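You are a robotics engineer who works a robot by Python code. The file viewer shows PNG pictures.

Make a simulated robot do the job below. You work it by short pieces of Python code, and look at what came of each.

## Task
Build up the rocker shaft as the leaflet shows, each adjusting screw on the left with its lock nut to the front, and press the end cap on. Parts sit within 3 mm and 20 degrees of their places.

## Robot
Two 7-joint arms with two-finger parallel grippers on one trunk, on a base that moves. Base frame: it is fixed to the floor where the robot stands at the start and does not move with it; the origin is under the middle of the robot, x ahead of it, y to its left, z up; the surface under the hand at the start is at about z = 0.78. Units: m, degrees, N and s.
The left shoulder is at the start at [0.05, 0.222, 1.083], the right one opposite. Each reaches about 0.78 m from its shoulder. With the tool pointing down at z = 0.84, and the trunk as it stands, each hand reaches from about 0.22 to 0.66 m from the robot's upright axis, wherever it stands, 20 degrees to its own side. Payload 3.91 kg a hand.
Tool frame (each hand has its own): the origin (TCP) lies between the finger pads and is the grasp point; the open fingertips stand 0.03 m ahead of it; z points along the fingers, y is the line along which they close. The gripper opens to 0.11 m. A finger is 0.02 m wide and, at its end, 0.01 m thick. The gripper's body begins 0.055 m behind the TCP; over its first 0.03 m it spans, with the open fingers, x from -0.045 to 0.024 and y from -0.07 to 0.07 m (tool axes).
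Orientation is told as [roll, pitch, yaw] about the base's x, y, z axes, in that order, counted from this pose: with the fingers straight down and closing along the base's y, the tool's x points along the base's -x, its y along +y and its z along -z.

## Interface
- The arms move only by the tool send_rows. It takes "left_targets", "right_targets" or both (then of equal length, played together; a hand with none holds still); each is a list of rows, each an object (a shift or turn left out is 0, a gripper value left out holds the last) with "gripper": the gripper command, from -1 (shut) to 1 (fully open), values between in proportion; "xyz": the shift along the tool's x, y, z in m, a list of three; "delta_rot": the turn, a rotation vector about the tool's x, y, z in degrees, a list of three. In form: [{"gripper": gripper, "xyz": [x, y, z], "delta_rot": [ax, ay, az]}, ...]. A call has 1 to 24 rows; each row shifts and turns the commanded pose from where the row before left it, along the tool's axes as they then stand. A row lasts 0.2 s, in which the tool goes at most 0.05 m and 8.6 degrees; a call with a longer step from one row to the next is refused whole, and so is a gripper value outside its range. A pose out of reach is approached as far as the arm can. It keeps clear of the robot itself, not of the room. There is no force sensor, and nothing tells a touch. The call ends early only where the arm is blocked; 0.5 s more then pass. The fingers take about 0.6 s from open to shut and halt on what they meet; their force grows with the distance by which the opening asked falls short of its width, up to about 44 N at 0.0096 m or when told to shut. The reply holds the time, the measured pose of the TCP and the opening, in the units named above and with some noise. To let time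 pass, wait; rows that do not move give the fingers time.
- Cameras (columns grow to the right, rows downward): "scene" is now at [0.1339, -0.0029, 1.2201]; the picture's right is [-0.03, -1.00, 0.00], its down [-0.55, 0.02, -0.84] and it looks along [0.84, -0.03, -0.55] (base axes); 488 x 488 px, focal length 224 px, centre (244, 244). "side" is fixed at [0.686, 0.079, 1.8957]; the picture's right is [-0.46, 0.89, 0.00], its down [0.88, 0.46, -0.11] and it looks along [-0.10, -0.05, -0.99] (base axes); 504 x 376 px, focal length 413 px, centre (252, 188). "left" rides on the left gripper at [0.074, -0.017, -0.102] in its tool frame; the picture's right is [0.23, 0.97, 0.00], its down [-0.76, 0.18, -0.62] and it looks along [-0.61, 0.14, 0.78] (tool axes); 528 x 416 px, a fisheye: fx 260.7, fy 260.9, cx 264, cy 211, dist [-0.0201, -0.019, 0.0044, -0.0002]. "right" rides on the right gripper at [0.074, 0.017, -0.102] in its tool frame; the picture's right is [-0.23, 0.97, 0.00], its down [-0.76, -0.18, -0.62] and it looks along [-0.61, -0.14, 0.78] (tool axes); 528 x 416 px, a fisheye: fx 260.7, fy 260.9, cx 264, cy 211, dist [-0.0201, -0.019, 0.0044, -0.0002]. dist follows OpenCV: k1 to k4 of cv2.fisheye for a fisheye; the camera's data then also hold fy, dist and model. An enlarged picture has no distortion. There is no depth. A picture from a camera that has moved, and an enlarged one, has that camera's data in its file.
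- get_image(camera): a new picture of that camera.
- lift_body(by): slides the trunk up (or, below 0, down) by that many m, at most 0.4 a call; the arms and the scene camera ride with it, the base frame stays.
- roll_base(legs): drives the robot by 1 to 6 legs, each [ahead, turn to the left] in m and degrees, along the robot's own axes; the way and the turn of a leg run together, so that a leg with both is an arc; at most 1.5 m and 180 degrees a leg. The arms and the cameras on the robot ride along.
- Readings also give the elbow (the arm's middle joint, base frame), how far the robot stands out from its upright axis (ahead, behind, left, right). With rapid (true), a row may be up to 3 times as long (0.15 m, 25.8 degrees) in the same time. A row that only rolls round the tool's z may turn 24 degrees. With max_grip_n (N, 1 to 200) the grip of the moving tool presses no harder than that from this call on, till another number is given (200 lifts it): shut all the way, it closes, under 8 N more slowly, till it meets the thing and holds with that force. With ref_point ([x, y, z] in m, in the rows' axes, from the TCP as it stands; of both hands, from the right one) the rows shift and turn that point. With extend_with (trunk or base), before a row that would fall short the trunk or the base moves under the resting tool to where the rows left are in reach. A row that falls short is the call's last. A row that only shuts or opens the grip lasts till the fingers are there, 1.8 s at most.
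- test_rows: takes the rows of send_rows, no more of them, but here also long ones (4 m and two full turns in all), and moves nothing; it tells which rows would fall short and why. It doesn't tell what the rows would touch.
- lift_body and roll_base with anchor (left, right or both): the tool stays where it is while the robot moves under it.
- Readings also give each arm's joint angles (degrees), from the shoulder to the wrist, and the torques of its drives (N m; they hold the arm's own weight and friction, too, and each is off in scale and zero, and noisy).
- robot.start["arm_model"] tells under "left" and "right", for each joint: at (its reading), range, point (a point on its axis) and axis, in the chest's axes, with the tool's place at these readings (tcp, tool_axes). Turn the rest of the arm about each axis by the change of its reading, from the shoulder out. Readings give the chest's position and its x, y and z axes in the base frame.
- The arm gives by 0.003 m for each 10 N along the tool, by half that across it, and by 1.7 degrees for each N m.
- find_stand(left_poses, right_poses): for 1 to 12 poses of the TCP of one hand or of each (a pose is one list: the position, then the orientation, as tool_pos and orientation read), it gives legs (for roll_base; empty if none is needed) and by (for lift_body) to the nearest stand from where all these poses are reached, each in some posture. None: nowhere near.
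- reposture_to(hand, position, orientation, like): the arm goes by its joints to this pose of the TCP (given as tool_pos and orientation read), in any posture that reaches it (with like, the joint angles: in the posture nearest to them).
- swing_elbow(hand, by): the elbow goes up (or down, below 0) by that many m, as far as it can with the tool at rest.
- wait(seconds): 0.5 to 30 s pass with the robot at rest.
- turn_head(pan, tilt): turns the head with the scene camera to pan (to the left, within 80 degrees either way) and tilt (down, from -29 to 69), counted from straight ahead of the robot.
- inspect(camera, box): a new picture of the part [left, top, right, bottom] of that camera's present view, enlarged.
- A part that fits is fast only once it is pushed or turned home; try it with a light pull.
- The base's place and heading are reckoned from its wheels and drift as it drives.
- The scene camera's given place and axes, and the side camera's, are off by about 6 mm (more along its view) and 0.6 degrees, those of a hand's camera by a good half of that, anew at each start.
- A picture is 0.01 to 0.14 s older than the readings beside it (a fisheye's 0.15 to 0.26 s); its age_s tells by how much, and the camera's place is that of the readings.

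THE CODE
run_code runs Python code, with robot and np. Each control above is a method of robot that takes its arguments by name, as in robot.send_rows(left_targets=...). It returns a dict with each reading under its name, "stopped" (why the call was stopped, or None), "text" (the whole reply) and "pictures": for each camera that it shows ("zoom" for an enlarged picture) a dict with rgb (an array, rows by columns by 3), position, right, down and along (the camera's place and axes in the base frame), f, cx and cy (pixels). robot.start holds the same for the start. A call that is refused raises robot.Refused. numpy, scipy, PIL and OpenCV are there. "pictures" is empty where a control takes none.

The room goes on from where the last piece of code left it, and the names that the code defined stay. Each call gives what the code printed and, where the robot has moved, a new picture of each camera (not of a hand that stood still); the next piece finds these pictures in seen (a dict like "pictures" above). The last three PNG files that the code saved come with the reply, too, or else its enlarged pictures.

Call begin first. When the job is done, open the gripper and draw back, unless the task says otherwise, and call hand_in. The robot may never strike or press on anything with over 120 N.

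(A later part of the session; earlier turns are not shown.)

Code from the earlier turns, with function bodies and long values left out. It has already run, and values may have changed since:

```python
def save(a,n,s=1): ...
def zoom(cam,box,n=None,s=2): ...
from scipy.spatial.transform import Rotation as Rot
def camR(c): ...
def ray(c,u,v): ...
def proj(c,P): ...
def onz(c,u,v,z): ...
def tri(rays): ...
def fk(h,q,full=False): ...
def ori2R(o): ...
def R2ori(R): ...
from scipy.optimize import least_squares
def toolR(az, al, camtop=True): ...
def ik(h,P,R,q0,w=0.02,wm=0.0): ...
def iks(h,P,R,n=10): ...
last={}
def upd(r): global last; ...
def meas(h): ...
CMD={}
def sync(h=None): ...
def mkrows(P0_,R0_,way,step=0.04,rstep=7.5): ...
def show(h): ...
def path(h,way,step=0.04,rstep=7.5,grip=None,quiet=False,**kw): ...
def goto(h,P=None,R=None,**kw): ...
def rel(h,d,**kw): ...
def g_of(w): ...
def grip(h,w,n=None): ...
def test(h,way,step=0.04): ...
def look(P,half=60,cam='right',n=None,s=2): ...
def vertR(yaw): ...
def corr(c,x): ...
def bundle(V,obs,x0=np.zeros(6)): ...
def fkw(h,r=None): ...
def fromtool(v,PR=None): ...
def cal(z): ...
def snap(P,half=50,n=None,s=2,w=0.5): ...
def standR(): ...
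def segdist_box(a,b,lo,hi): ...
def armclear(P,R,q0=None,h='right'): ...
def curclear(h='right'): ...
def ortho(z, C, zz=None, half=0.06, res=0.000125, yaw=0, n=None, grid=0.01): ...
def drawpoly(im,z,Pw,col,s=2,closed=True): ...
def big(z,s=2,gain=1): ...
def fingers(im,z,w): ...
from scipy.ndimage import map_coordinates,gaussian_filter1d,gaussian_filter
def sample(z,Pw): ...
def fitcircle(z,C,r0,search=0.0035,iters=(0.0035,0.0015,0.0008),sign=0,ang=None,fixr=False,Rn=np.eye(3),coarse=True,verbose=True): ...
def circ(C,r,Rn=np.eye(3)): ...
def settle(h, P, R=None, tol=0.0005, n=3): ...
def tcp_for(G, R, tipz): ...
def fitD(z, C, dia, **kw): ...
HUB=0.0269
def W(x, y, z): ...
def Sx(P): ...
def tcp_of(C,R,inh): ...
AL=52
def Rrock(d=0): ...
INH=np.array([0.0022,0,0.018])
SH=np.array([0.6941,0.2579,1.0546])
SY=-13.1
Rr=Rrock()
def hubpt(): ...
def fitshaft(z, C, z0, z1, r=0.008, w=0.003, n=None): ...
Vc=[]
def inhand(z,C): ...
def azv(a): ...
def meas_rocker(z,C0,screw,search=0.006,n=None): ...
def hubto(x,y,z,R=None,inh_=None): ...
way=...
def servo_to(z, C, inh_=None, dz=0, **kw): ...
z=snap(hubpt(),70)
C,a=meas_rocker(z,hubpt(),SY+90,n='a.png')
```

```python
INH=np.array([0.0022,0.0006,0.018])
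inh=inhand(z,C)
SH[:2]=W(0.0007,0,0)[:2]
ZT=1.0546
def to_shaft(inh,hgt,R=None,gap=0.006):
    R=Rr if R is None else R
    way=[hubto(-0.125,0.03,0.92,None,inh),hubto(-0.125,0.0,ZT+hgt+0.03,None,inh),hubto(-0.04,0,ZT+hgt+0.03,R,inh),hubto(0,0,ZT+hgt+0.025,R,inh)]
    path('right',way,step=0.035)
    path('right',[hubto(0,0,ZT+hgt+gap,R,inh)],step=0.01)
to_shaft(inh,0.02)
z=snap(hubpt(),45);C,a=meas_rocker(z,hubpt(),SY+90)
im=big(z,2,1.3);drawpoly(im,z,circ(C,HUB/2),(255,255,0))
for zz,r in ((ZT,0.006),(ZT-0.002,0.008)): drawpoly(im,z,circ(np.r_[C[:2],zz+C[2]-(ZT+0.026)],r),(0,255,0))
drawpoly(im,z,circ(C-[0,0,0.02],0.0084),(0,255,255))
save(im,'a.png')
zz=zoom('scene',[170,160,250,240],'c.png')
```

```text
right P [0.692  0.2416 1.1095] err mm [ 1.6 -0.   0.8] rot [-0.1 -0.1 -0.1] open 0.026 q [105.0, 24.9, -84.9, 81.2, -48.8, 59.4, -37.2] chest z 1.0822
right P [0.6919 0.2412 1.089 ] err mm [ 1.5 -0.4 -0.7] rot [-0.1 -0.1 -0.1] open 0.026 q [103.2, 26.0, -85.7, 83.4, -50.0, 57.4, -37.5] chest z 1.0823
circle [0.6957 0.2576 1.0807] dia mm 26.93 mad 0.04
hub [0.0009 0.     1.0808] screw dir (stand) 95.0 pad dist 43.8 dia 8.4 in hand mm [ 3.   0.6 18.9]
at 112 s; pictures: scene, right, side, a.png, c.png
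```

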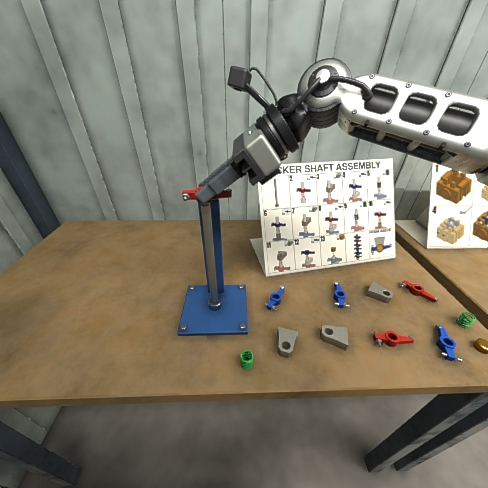

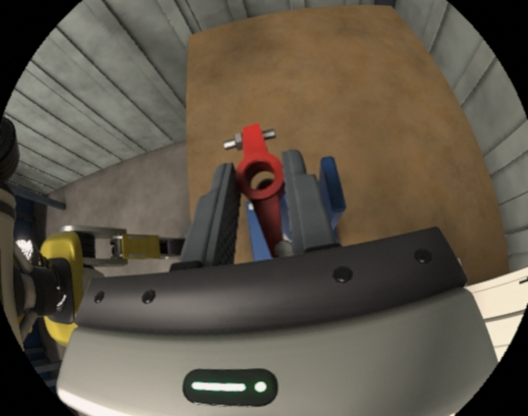

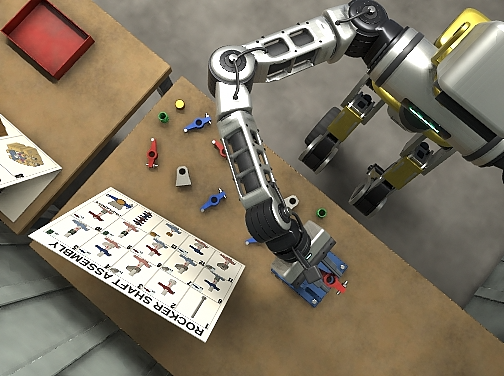

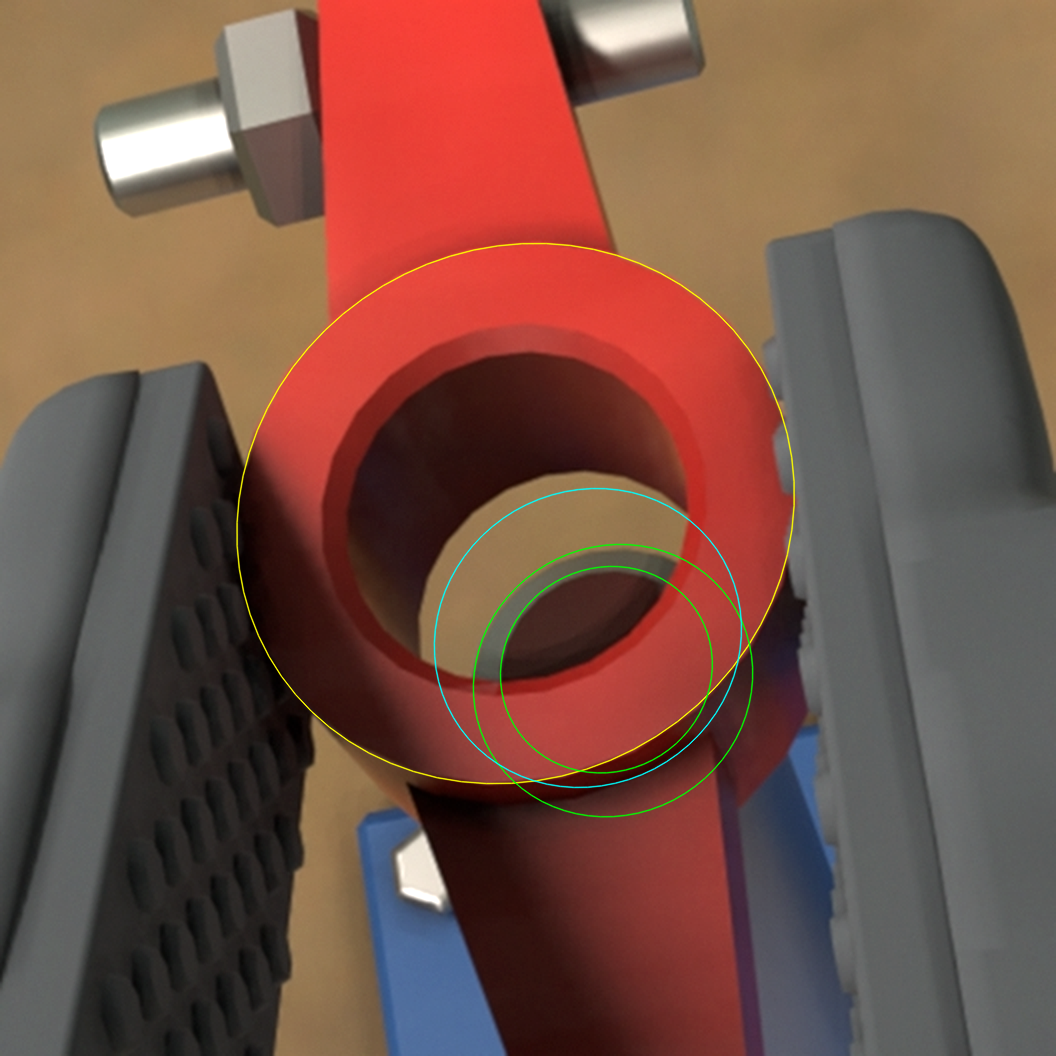

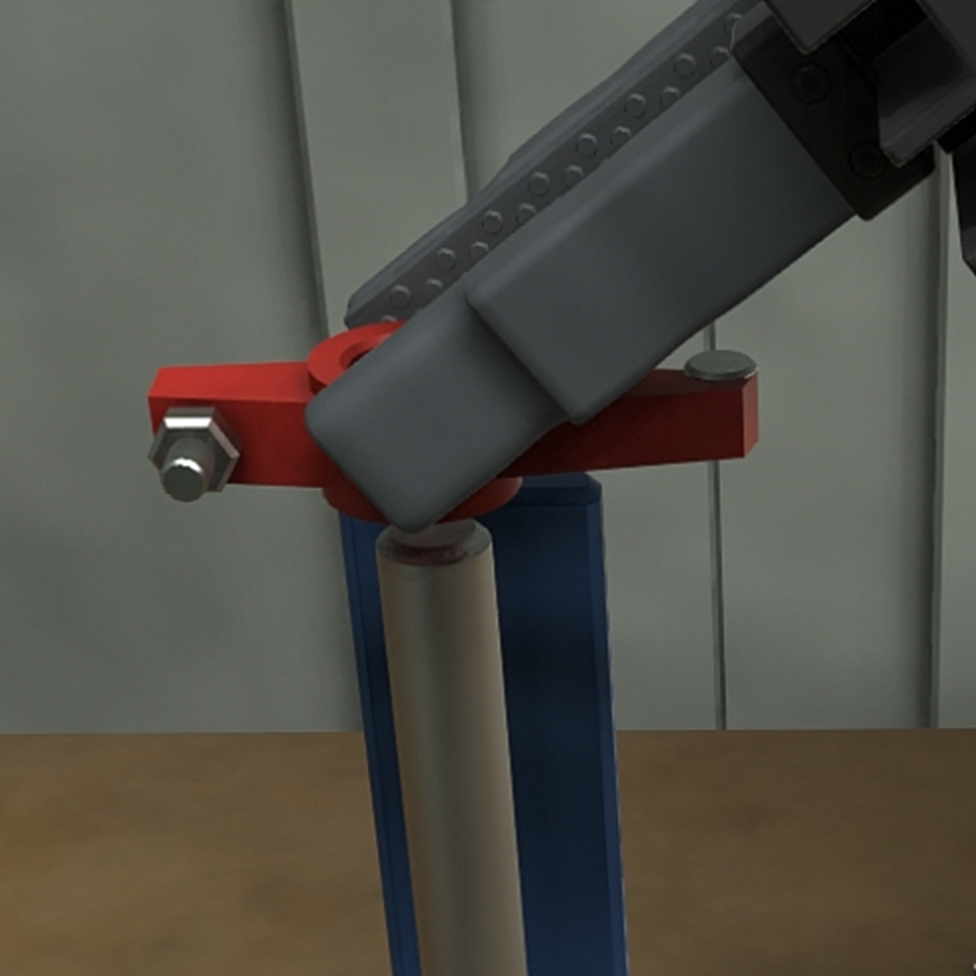

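```python
def checkhand(inh,dia=HUB,n=None,half=60,ang=None):
    P,R=meas('right');z=snap(P+R@inh,half,w=0.5);P,R=z['tool']
    C,r=fitcircle(z,P+R@inh,dia/2,search=0.003,verbose=False,ang=ang)
    d=(R.T@(C-P)-inh)*1000
    print('   shift in hand mm',np.round(d,2),'dia %.2f'%(r*2000),'z cmd-meas %.1f'%((CMD['right'][0][2]-P[2])*1000),'torques',last['right_joint torques'])
    if n:
        im=big(z,2,1.3);drawpoly(im,z,circ(P+R@inh,dia/2),(255,255,0));save(im,n)
    return np.linalg.norm(d)
for zz in (1.072,1.064,1.045):
    path('right',[hubto(0,0,zz,Rr,inh)],step=0.004)
    if checkhand(inh,n='a.png')>1.5: break
zz=zoom('scene',[170,170,250,250],'c.png')
```

```text
right P [0.6917 0.2414 1.0805] err mm [ 1.3 -0.2 -0.6] rot [-0.1 -0.1 -0.1] open 0.026 q [102.3, 26.1, -85.9, 83.8, -50.5, 56.7, -37.9] chest z 1.0822
   shift in hand mm [-0.01  0.   -0.02] dia 26.90 z cmd-meas 0.3 torques [15.6, -0.87, 9.43, -0.64, 0.76, -0.83, -0.1]
right P [0.6909 0.2401 1.0744] err mm [ 0.5 -1.5  1.3] rot [-0.1 -0.2 -0.2] open 0.026 q [101.6, 26.4, -86.2, 84.5, -51.0, 56.0, -38.1] chest z 1.0823
   shift in hand mm [-0.01  0.01 -0.02] dia 26.90 z cmd-meas -1.1 torques [14.93, -1.8, 9.6, -0.52, 0.9, -0.92, -0.07]
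right P [0.6906 0.2407 1.0545] err mm [ 0.2 -0.9  0.4] rot [-0.  -0.2 -0.2] open 0.026 q [99.7, 27.0, -87.0, 85.9, -52.3, 54.1, -38.5] chest z 1.0822
   shift in hand mm [-0.01 -0.01 -0.02] dia 26.90 z cmd-meas -0.3 torques [14.41, -2.87, 9.86, 0.15, 1.21, -0.85, -0.09]
at 117 s; pictures: scene, right, side, a.png, c.png
```

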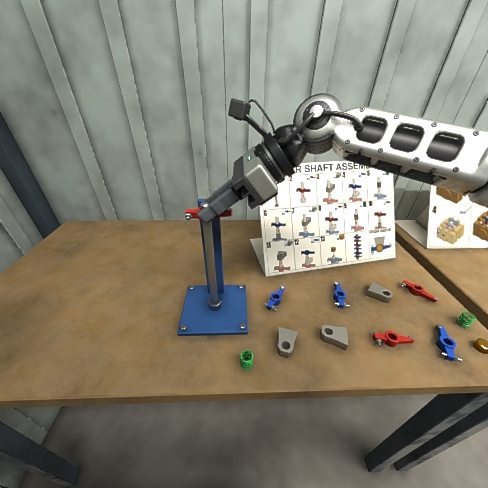

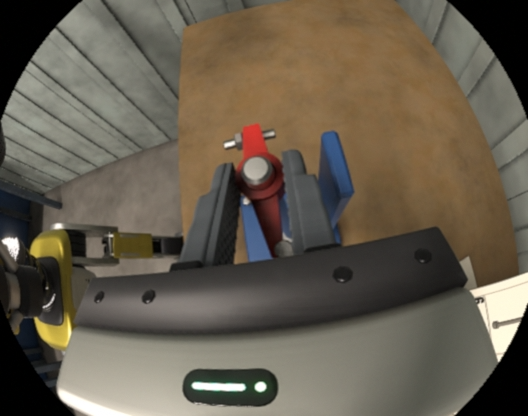

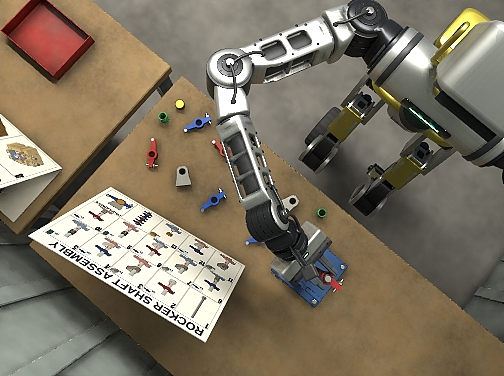

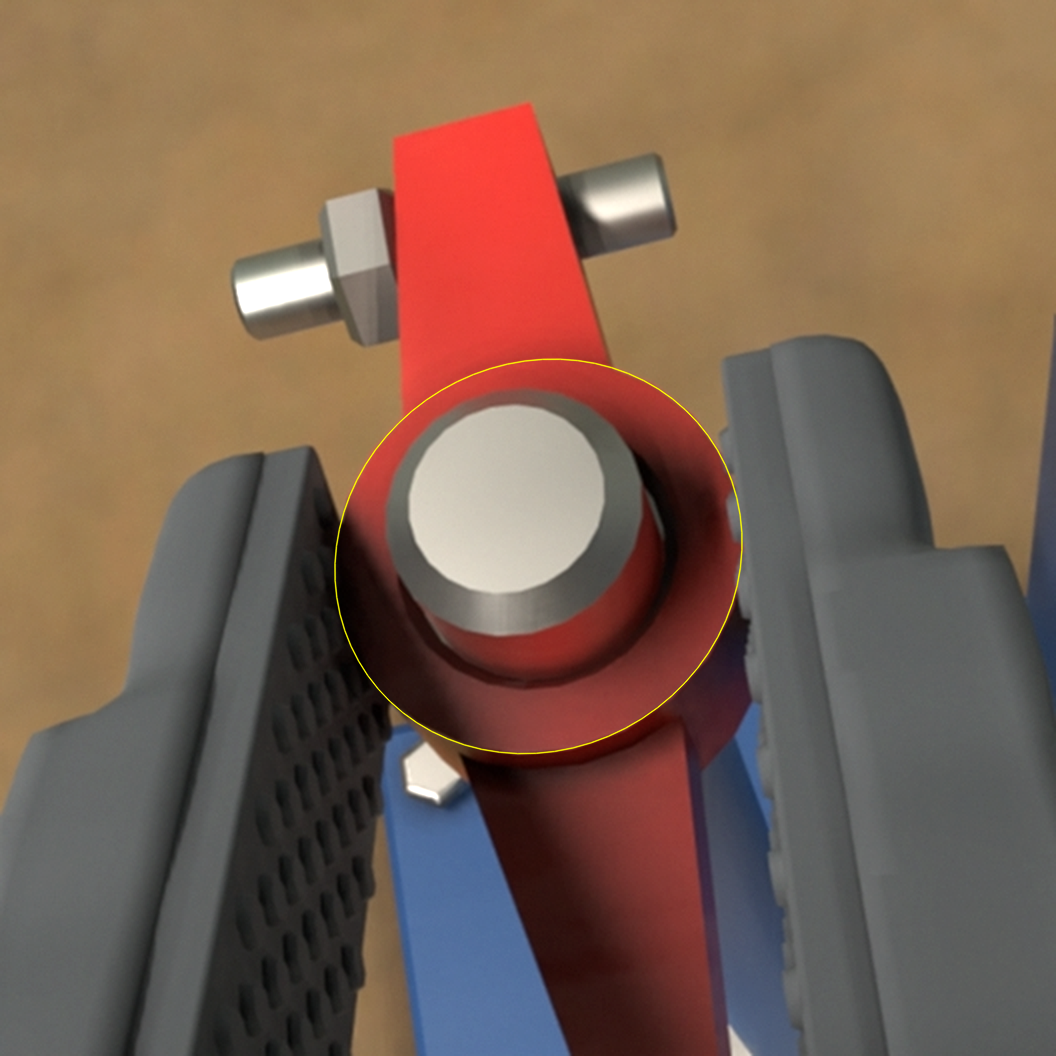

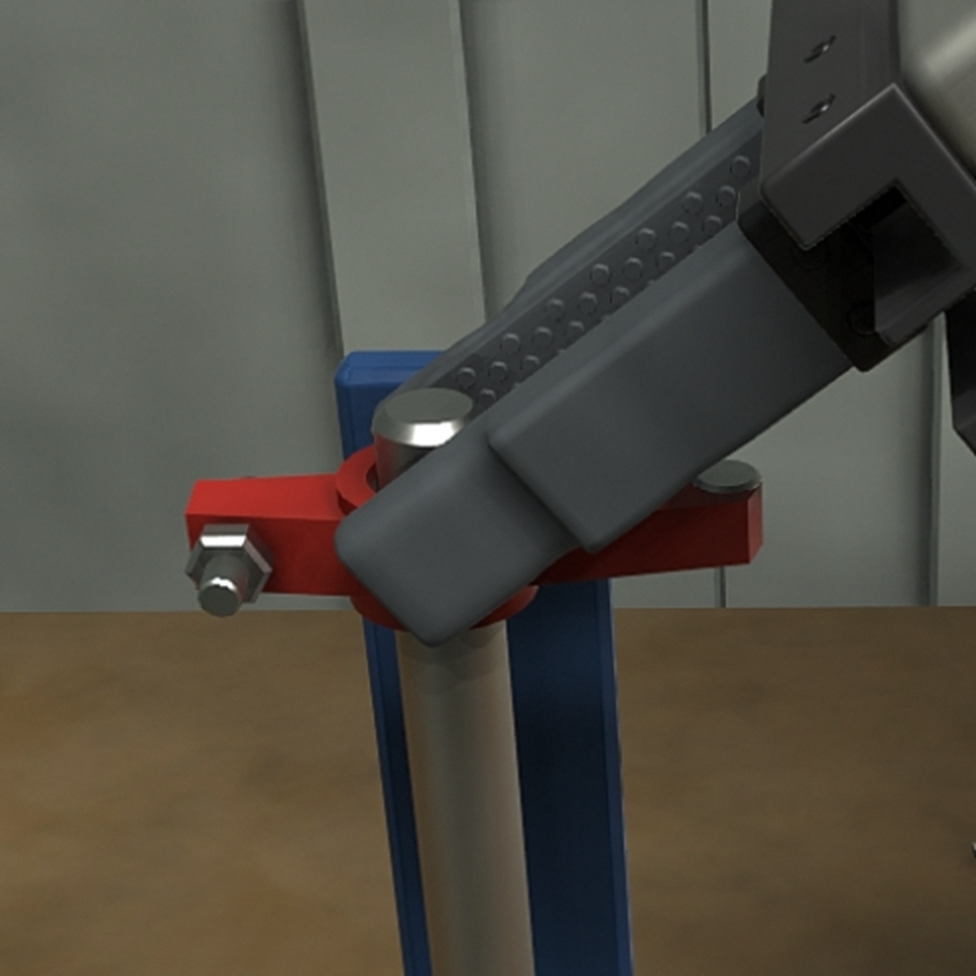

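```python
def slide(inh,z0,z1,R=None,dia=HUB,dz=0.055,ang=None):
    R=Rr if R is None else R
    n=max(1,int(np.ceil((z0-z1)/dz)))
    for zz in np.linspace(z0,z1,n+1)[1:]:
        path('right',[hubto(0,0,zz,R,inh)],step=0.008,quiet=True);print('z %.4f'%zz,end='')
        d=checkhand(inh,dia,n='a.png',ang=ang)
        if d>1.2 or CMD['right'][0][2]-meas('right')[0][2]<-0.005: print('CHECK');return False
    return True
def headzoom(P,half=40,n='c.png'):
    c=robot.get_image(camera='scene')['pictures']['scene'];u,v=proj(c,P)[0]
    u=np.clip(u,half,488-half);v=np.clip(v,half,488-half)
    return zoom('scene',[u-half,v-half,u+half,v+half],n)
slide(inh,1.045,0.832)
headzoom(W(0,0,0.82),30);
```

```text
z 0.9917   shift in hand mm [-0.02  0.02 -0.03] dia 26.85 z cmd-meas 0.4 torques [14.14, -3.21, 9.6, 1.03, 1.13, -0.85, -0.1]
z 0.9385   shift in hand mm [-0.03  0.01 -0.03] dia 26.86 z cmd-meas -1.1 torques [14.47, -2.91, 9.91, 1.21, 1.05, -0.67, -0.12]
z 0.8852   shift in hand mm [ 0.01 -0.1   0.01] dia 26.99 z cmd-meas -2.0 torques [15.11, -1.73, 9.9, 0.82, 0.63, -1.0, -0.07]
z 0.8320   shift in hand mm [-0.    0.06 -0.  ] dia 26.87 z cmd-meas 0.4 torques [15.38, -1.02, 9.5, 1.52, 0.74, -0.51, -0.1]
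at 126 s; pictures: scene, right, side, a.png, c.png
```

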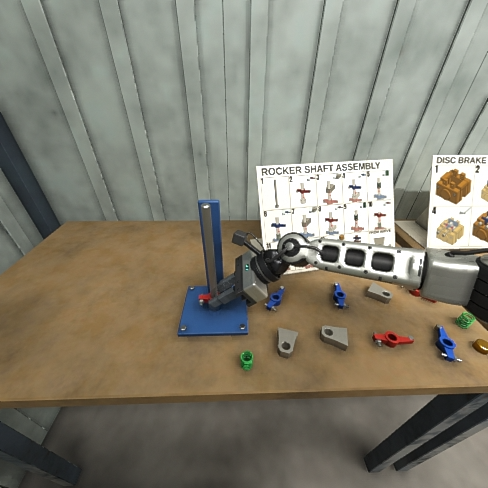

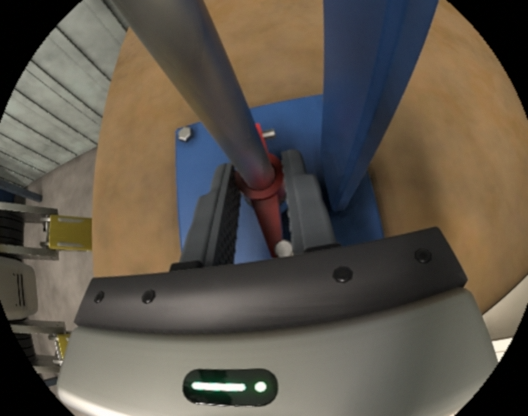

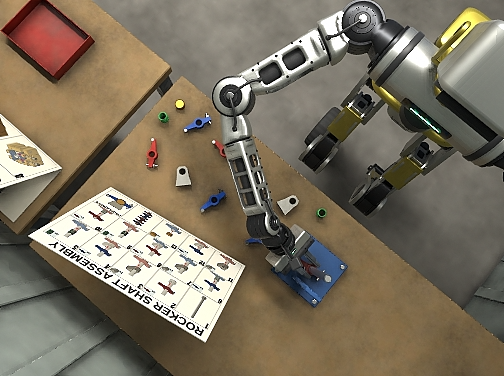

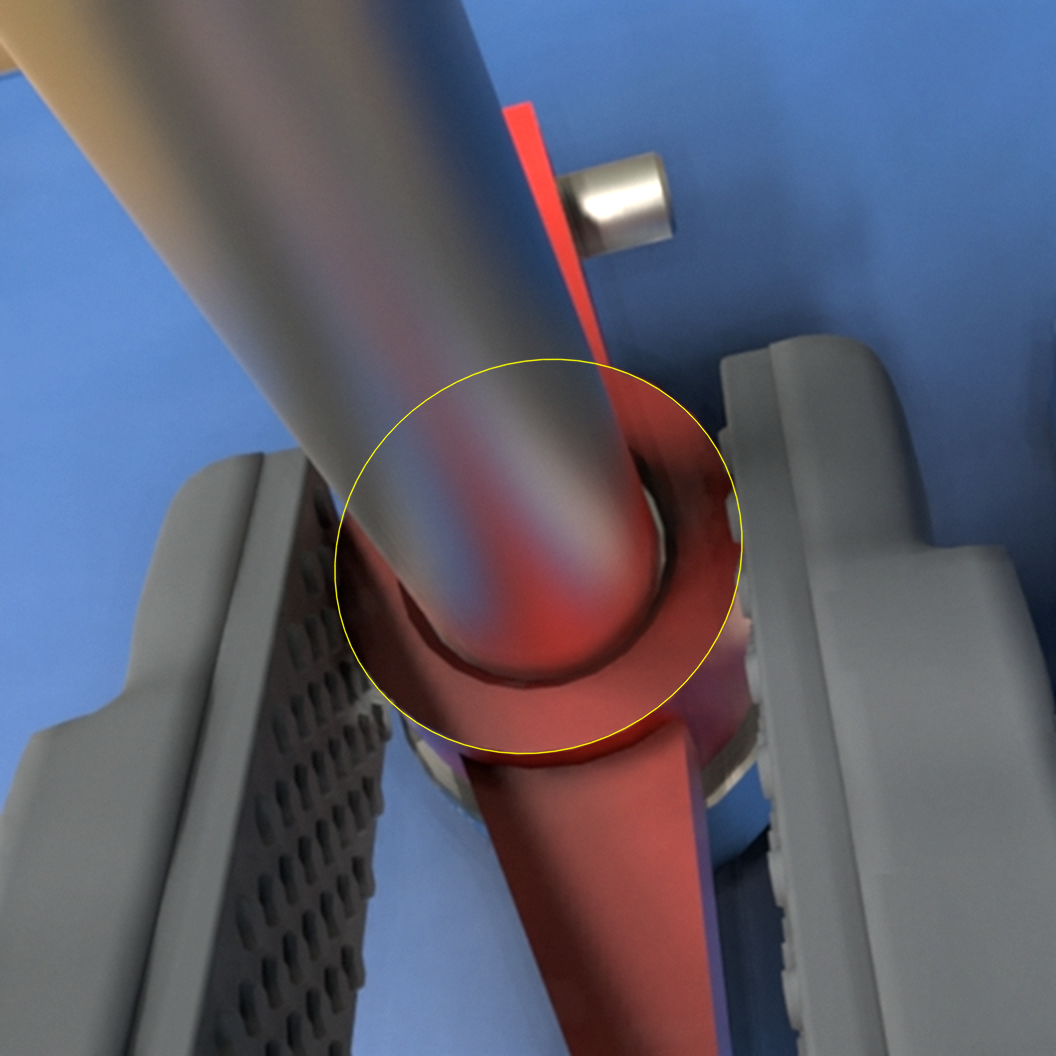

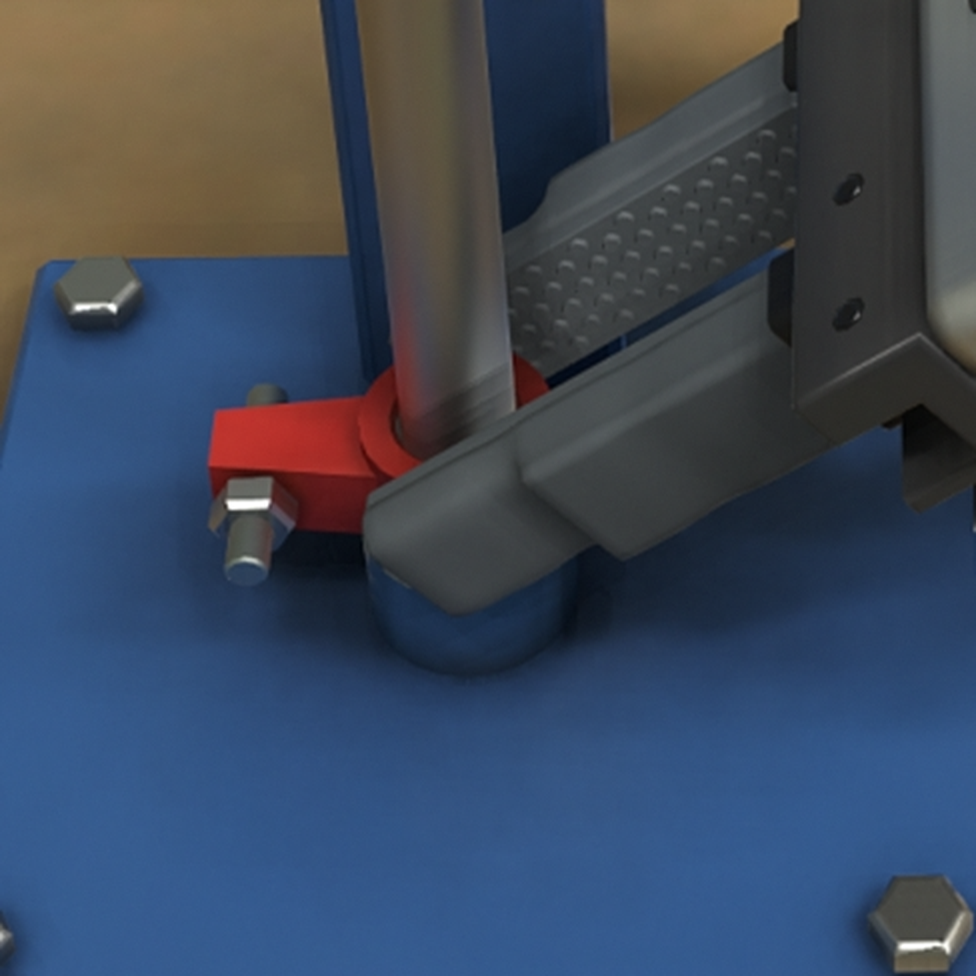

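```python
def wrench():
    # least-squares tool force from joint torques (only differences of it are used)
    q=np.array(last['right_joint angles']);p0,R0_=fk('right',q);J=np.zeros((3,7))
    for i in range(7):
        dq=np.zeros(7);dq[i]=0.1;J[:,i]=(fk('right',q+dq)[0]-p0)/np.radians(0.1)
    return J,np.array(last['right_joint torques'])
def seat(inh,z0,zmin,R=None,dz=0.0015,thr=5):
    R=Rr if R is None else R
    J,t0=wrench();zz=z0
    while zz-dz>zmin-1e-6:
        zz-=dz;path('right',[hubto(0,0,zz,R,inh)],quiet=True);upd(robot.wait(seconds=0.5))
        J,t=wrench();F=-np.linalg.lstsq(J.T,t-t0,rcond=None)[0]
        print('z %.4f'%zz,'force on hand',np.round(F,1),'meas-cmd z %.1f'%((meas('right')[0][2]-CMD['right'][0][2])*1000))
        if F[2]>thr: return zz
    return zz
zs_=seat(inh,0.832,0.8235)
checkhand(inh,n='a.png');headzoom(W(0,0,0.82),30);
```

```text
z 0.8305 force on hand [ 0.1 -0.2  0.2] meas-cmd z 0.1
z 0.8290 force on hand [ 1.3 -0.5  0.5] meas-cmd z 1.4
z 0.8275 force on hand [1.4 0.1 4.5] meas-cmd z 2.0
z 0.8260 force on hand [ 0.3 -0.6  7.9] meas-cmd z 3.5
   shift in hand mm [0.01 0.06 0.01] dia 26.90 z cmd-meas -3.5 torques [12.32, -1.32, 6.19, 1.0, 0.21, -0.08, -0.07]
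at 130 s; pictures: scene, side, a.png, c.png
```

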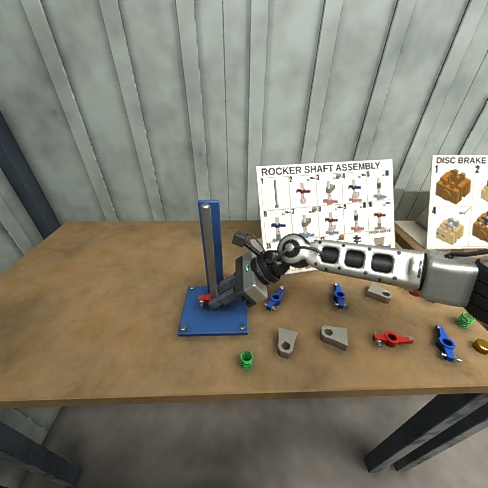

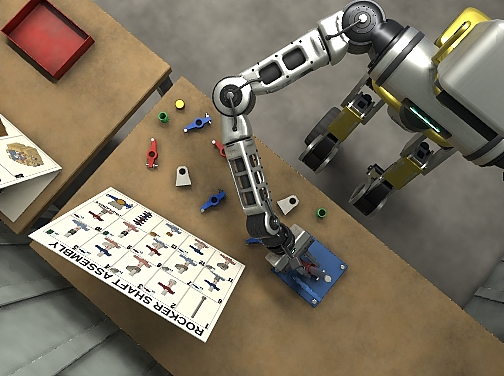

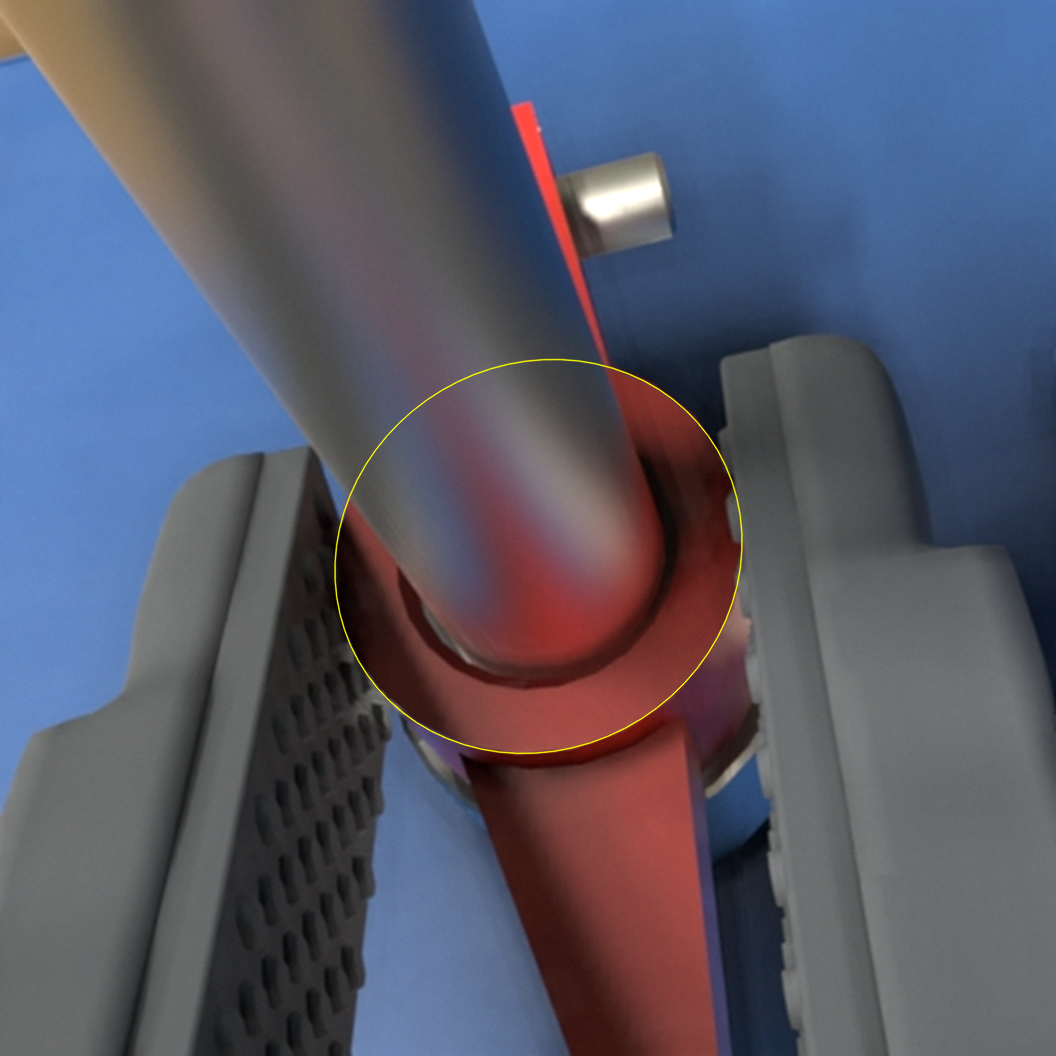

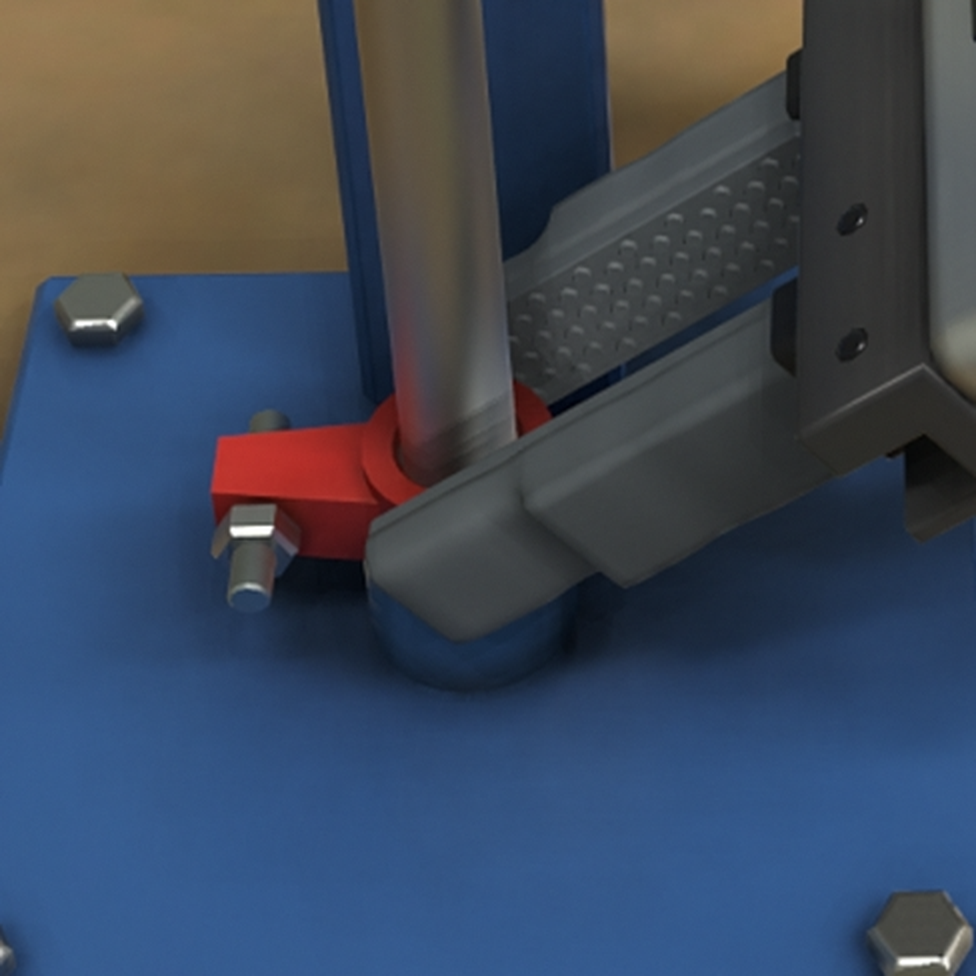

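```python
def release(inh,zc,w=0.036,R=None,back=0.06):
    R=Rr if R is None else R
    path('right',[hubto(0,0,zc,R,inh)],quiet=True)
    grip('right',w)
    h=np.r_[R[:2,2],0];h/=np.linalg.norm(h);P=CMD['right'][0]
    path('right',[(P+[0,0,0.012]-0.008*h,R),(P+[0,0,0.03]-back*h,R)],step=0.012)
SEAT=[0.829]
release(inh,0.829)
z=snap(W(0,0,0.829),70);C,a=meas_rocker(z,W(0,0,0.829),SY+90,n='b.png')
Rv=vertR(SY-90)
way=[hubto(-0.05,-0.10,0.95),(W(-0.10,-0.16,0.93),Rv),(W(-0.09,-0.165,0.88),Rv)]
test('right',way);path('right',way,grip=g_of(0.09));curclear()
z=snap(W(-0.09,-0.15,0.80),80,'a.png')
ortho(z,W(-0.09,-0.15,0.804),yaw=SY-18,half=0.045,res=0.0001,n='c.png');
```

```text
opening 0.0361
right P [0.6774 0.1836 0.8662] err mm [ 0.6  0.4 -1.9] rot [-0.  -0.2 -0.1] open 0.0361 q [78.6, 35.8, -92.3, 88.8, -56.4, 43.7, -58.4] chest z 1.0818
circle [0.6964 0.2558 0.829 ] dia mm 27.12 mad 0.06
hub [ 0.0022 -0.0024  0.8303] screw dir (stand) 90.2 pad dist 41.4 dia 8.4 in hand mm [18.1  1.3 80.8]
every row is in reach
right P [0.5714 0.1171 0.8799] err mm [ 1.7 -0.3 -0.1] rot [-0.   0.3  0.1] open 0.0896 q [106.1, 32.1, -111.2, 110.9, -81.2, 73.9, -15.6] chest z 1.082
elbow [ 0.4228 -0.1155  1.1488] forearm axis to stand 0.164
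at 137 s; pictures: scene, right, side, b.png, a.png, c.png
```

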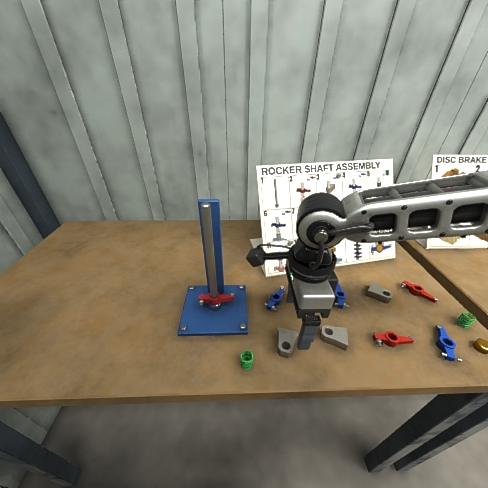

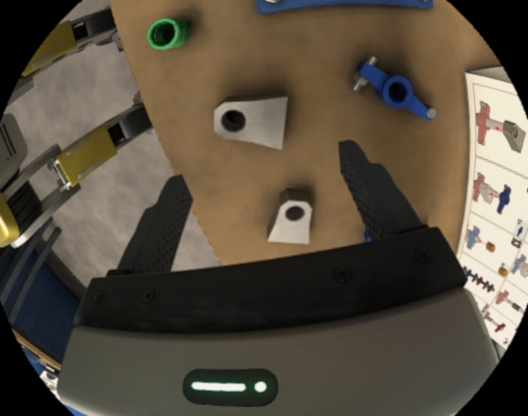

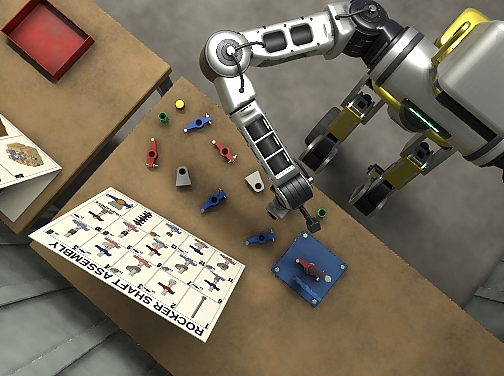

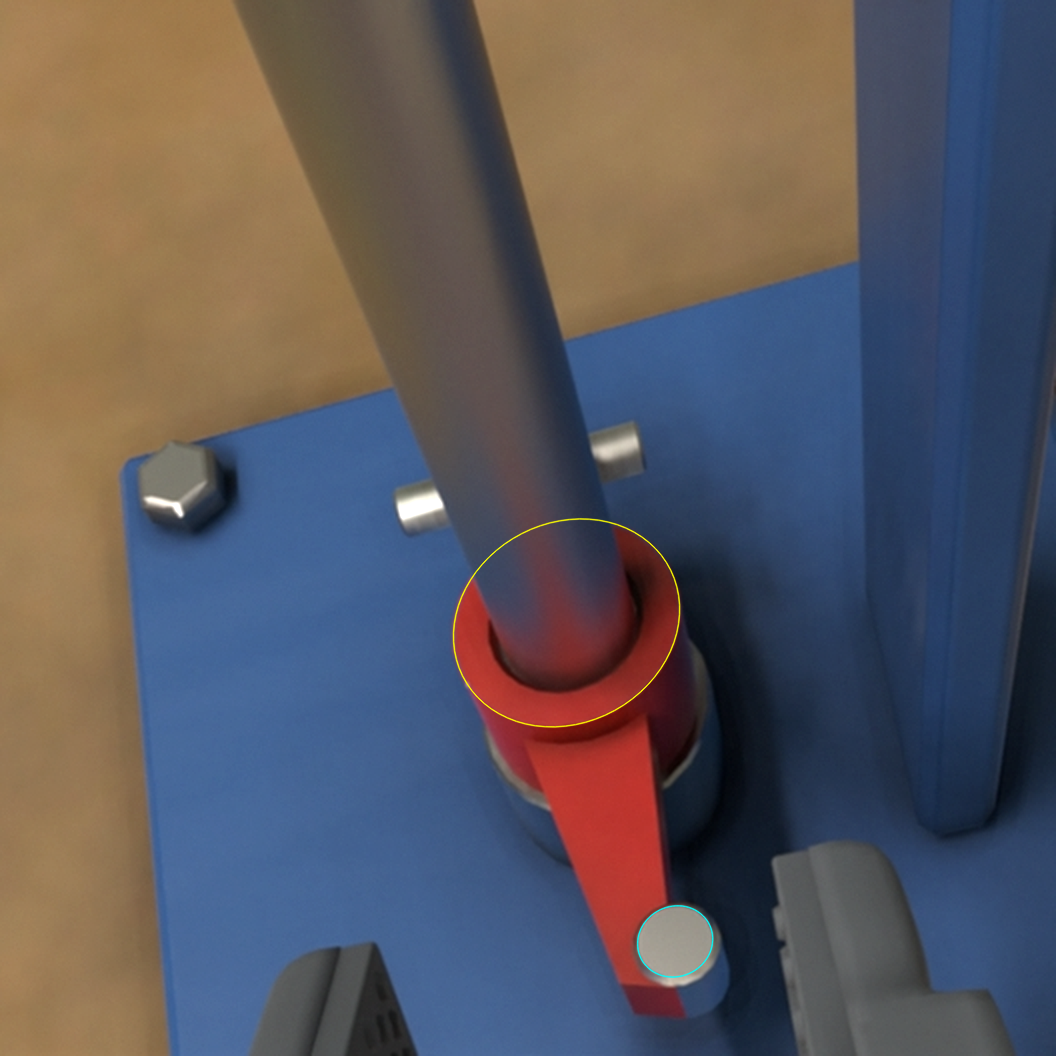

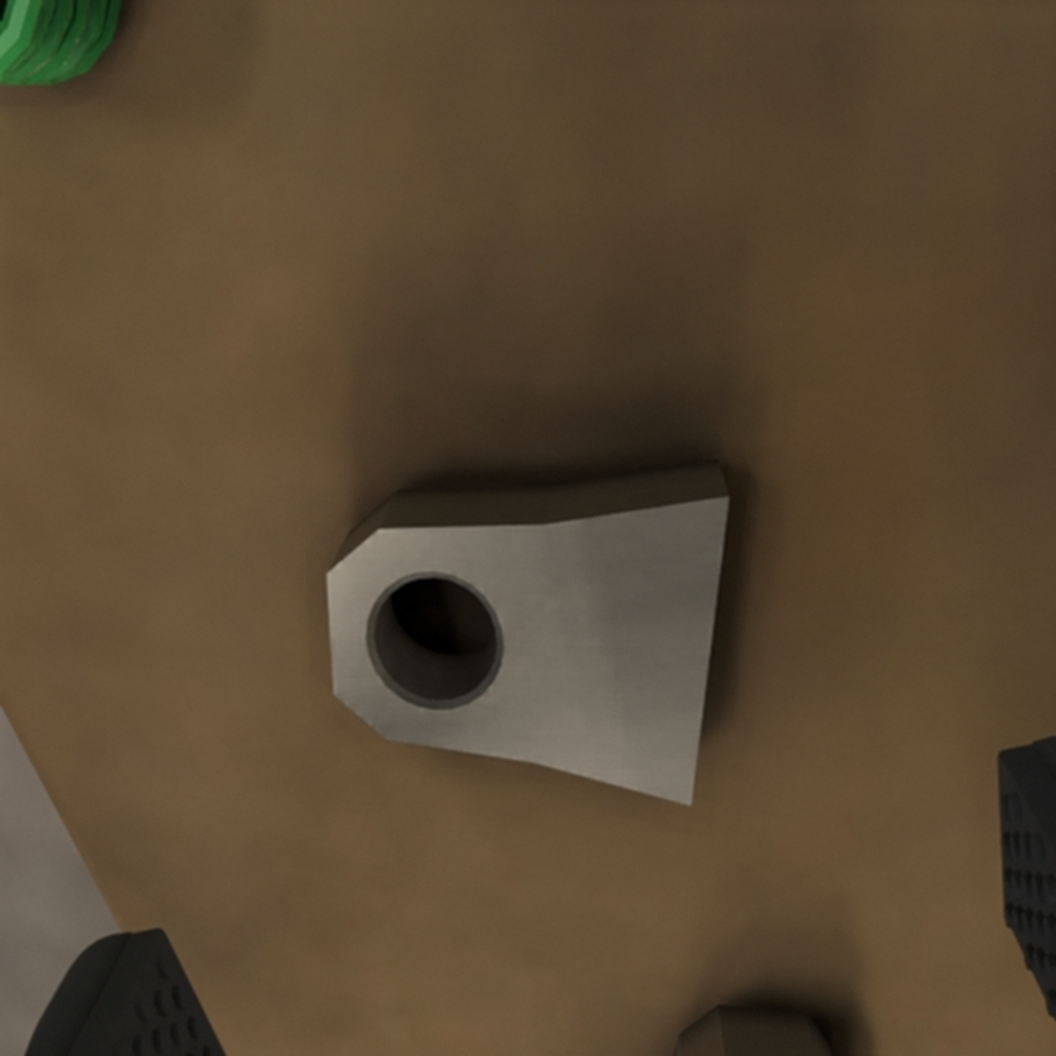

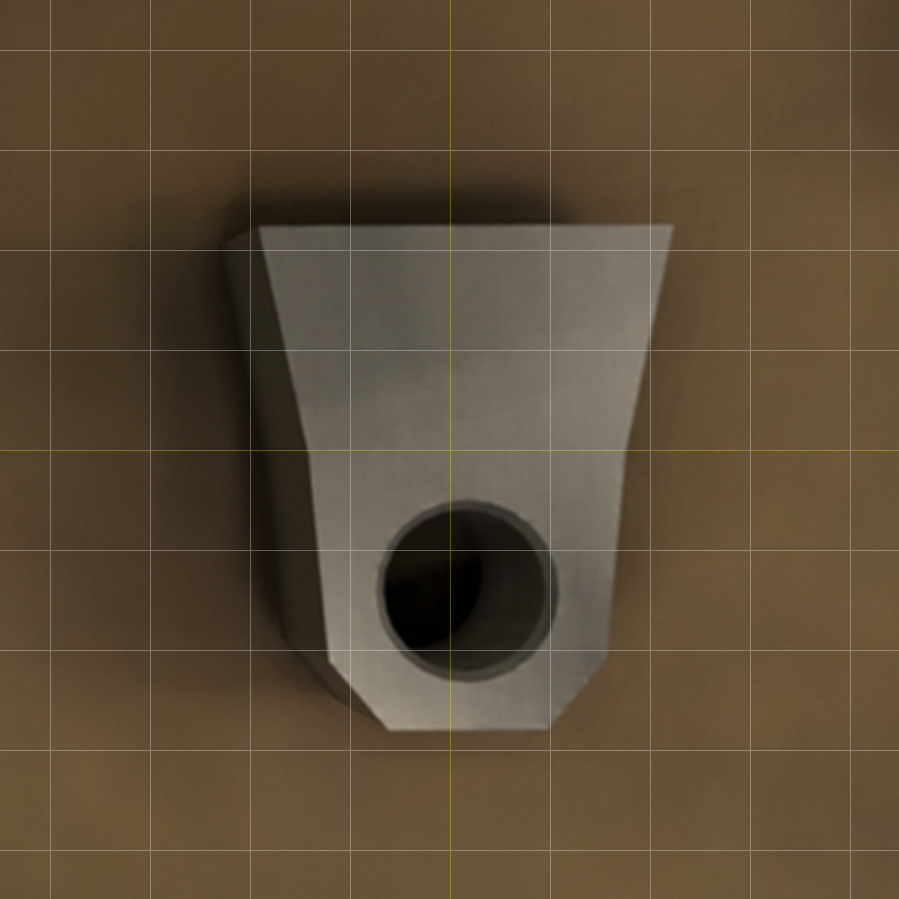

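```python
PED=np.array([[36.5,20.65],[14,15.8],[-7,13.9],[-14,8],[-14,-8],[-7,-13.9],[14,-15.8],[36.5,-20.65]])/1000
def ped_pts(C,Rm):
    return np.array(C)+np.c_[PED,np.zeros(8)]@Rm.T
def fit_ped(z,C,yaw,coarse=0.005,tilt=False,edges=range(8),n=None,Rm=None,dyaw=8):
    pts=[];nr=[]
    for i in edges:
        a,b=PED[i],PED[(i+1)%8];L=np.linalg.norm(b-a);t=(b-a)/L
        for s in np.arange(0.001,L-0.0009,0.001): pts.append(a+t*s);nr.append([t[1],-t[0]])
    for th in np.radians(np.arange(0,360,8)): pts.append(0.0091*np.array([np.cos(th),np.sin(th)]));nr.append([-np.cos(th),-np.sin(th)])
    pts=np.c_[np.array(pts),np.zeros(len(pts))];nr=np.c_[np.array(nr),np.zeros(len(nr))]
    C=np.array(C,float);Rm=Rot.from_euler('z',yaw,degrees=True).as_matrix() if Rm is None else Rm
    def G(Pw,Nw,e): return (sample(z,Pw-Nw*e)-sample(z,Pw+Nw*e)).sum(1)
    if coarse:
        best=-1;g=np.arange(-coarse,coarse+1e-9,0.0007);A,B=np.meshgrid(g,g);O=np.c_[A.ravel(),B.ravel(),0*A.ravel()]
        for dy in np.arange(-dyaw,dyaw+.1,2):
            Ry=Rot.from_euler('z',dy,degrees=True).as_matrix()@Rm
            Pw=(C+O[:,None]+(pts[::2]@Ry.T)[None]).reshape(-1,3);Nw=np.tile(nr[::2]@Ry.T,(len(O),1))
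            sc=np.sqrt(np.abs(G(Pw,Nw,0.0006))).reshape(len(O),-1).mean(1)
            if sc.max()>best: best=sc.max();bc=C+O[sc.argmax()];br=Ry
        C,Rm=bc,br
    for w in (0.001,0.0006,0.0004):
        o=np.linspace(-w,w,31);Pw=C+pts@Rm.T;Nw=nr@Rm.T
        g=np.abs(G((Pw[:,None]+Nw[:,None]*o[None,:,None]).reshape(-1,3),np.repeat(Nw,31,0),0.00012)).reshape(len(pts),-1)
        g=gaussian_filter1d(g,1.2,axis=1);E=proj(z,Pw+Nw*o[g.argmax(1)][:,None]);wt=np.sqrt(np.minimum(g.max(1)/np.median(g.max(1)),1))
        Tn=proj(z,Pw+np.cross([0,0,1],Nw)*0.0005)-proj(z,Pw);Tn/=np.linalg.norm(Tn,axis=1)[:,None];N2=np.c_[Tn[:,1],-Tn[:,0]]
        def f(p):
            Rr_=Rot.from_rotvec([p[4]*tilt,p[5]*tilt,p[3]]).as_matrix()@Rm
            return np.r_[wt*((proj(z,C+p[:3]+pts@Rr_.T)-E)*N2).sum(1),p[4:]*0.1]
        s=least_squares(f,np.zeros(6),loss='cauchy',f_scale=0.4,x_scale=[.001]*3+[.02]*3)
        C=C+s.x[:3];Rm=Rot.from_rotvec([s.x[4]*tilt,s.x[5]*tilt,s.x[3]]).as_matrix()@Rm
    e=Rot.from_matrix(standR().T@Rm).as_euler('xyz',degrees=True)
    print('ped',Sx(C),'roll,pitch,yaw (stand)',np.round(e,1),'mad px %.2f'%np.median(np.abs(s.fun)),'in hand mm',np.round(inhand(z,C)*1000,1))
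    if n:
        im=big(z,2,1.3);drawpoly(im,z,ped_pts(C,Rm),(255,255,0));drawpoly(im,z,circ(C,0.0091,Rm),(255,255,0));save(im,n)
    return C,e[2]+SY,Rm
C0=W(-0.09,-0.15,0.804)+azv(SY-18)*-0.014+azv(SY+72)*-0.0018
C,ya,Rm=fit_ped(z,C0,SY-18,n='a.png')
def inh_for(h,ahead,al=AL,low=0.003):
    l=np.radians(al);up=np.array([np.sin(l),0,-np.cos(l)]);hh=np.array([np.cos(l),0,np.sin(l)])
    return np.array([0,0.0006,0.03])-ahead*hh+(h-low-0.01*np.sin(l))*up
print(inh_for(0.02,0.008));INP=inh_for(0.022,0.004);print(INP)
Rq=toolR(ya,AL)
for dz in (0.06,0): armclear(tcp_of(C+[0,0,dz],Rq,INP),Rq,q0=[100,20,-110,120,-130,80,110])
test('right',[(W(-0.09,-0.16,0.92),Rv),(tcp_of(C+[0,0,0.1],toolR(ya+45,30),INP),toolR(ya+45,30)),(tcp_of(C+[0,0,0.08],Rq,INP),Rq),(tcp_of(C,Rq,INP),Rq)])
```

```text
ped [-0.1039 -0.1472  0.8042] roll,pitch,yaw (stand) [  0.    0.  -17.7] mad px 0.20 in hand mm [ 18.1 -15.2  76.1]
[0.0023 0.0006 0.0181]
[0.0063 0.0006 0.02  ]
q [ 100.    9. -120.  134. -133.  105.  145.] e 0.0 elbow [ 0.4878 -0.0186  1.1253] forearm axis to stand 0.26
q [  89.    9. -125.  128. -145.  107.  145.] e 0.0 elbow [ 0.4905 -0.0186  1.0637] forearm axis to stand 0.259
every row is in reach
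at 137 s; pictures: scene, side, a.png
```

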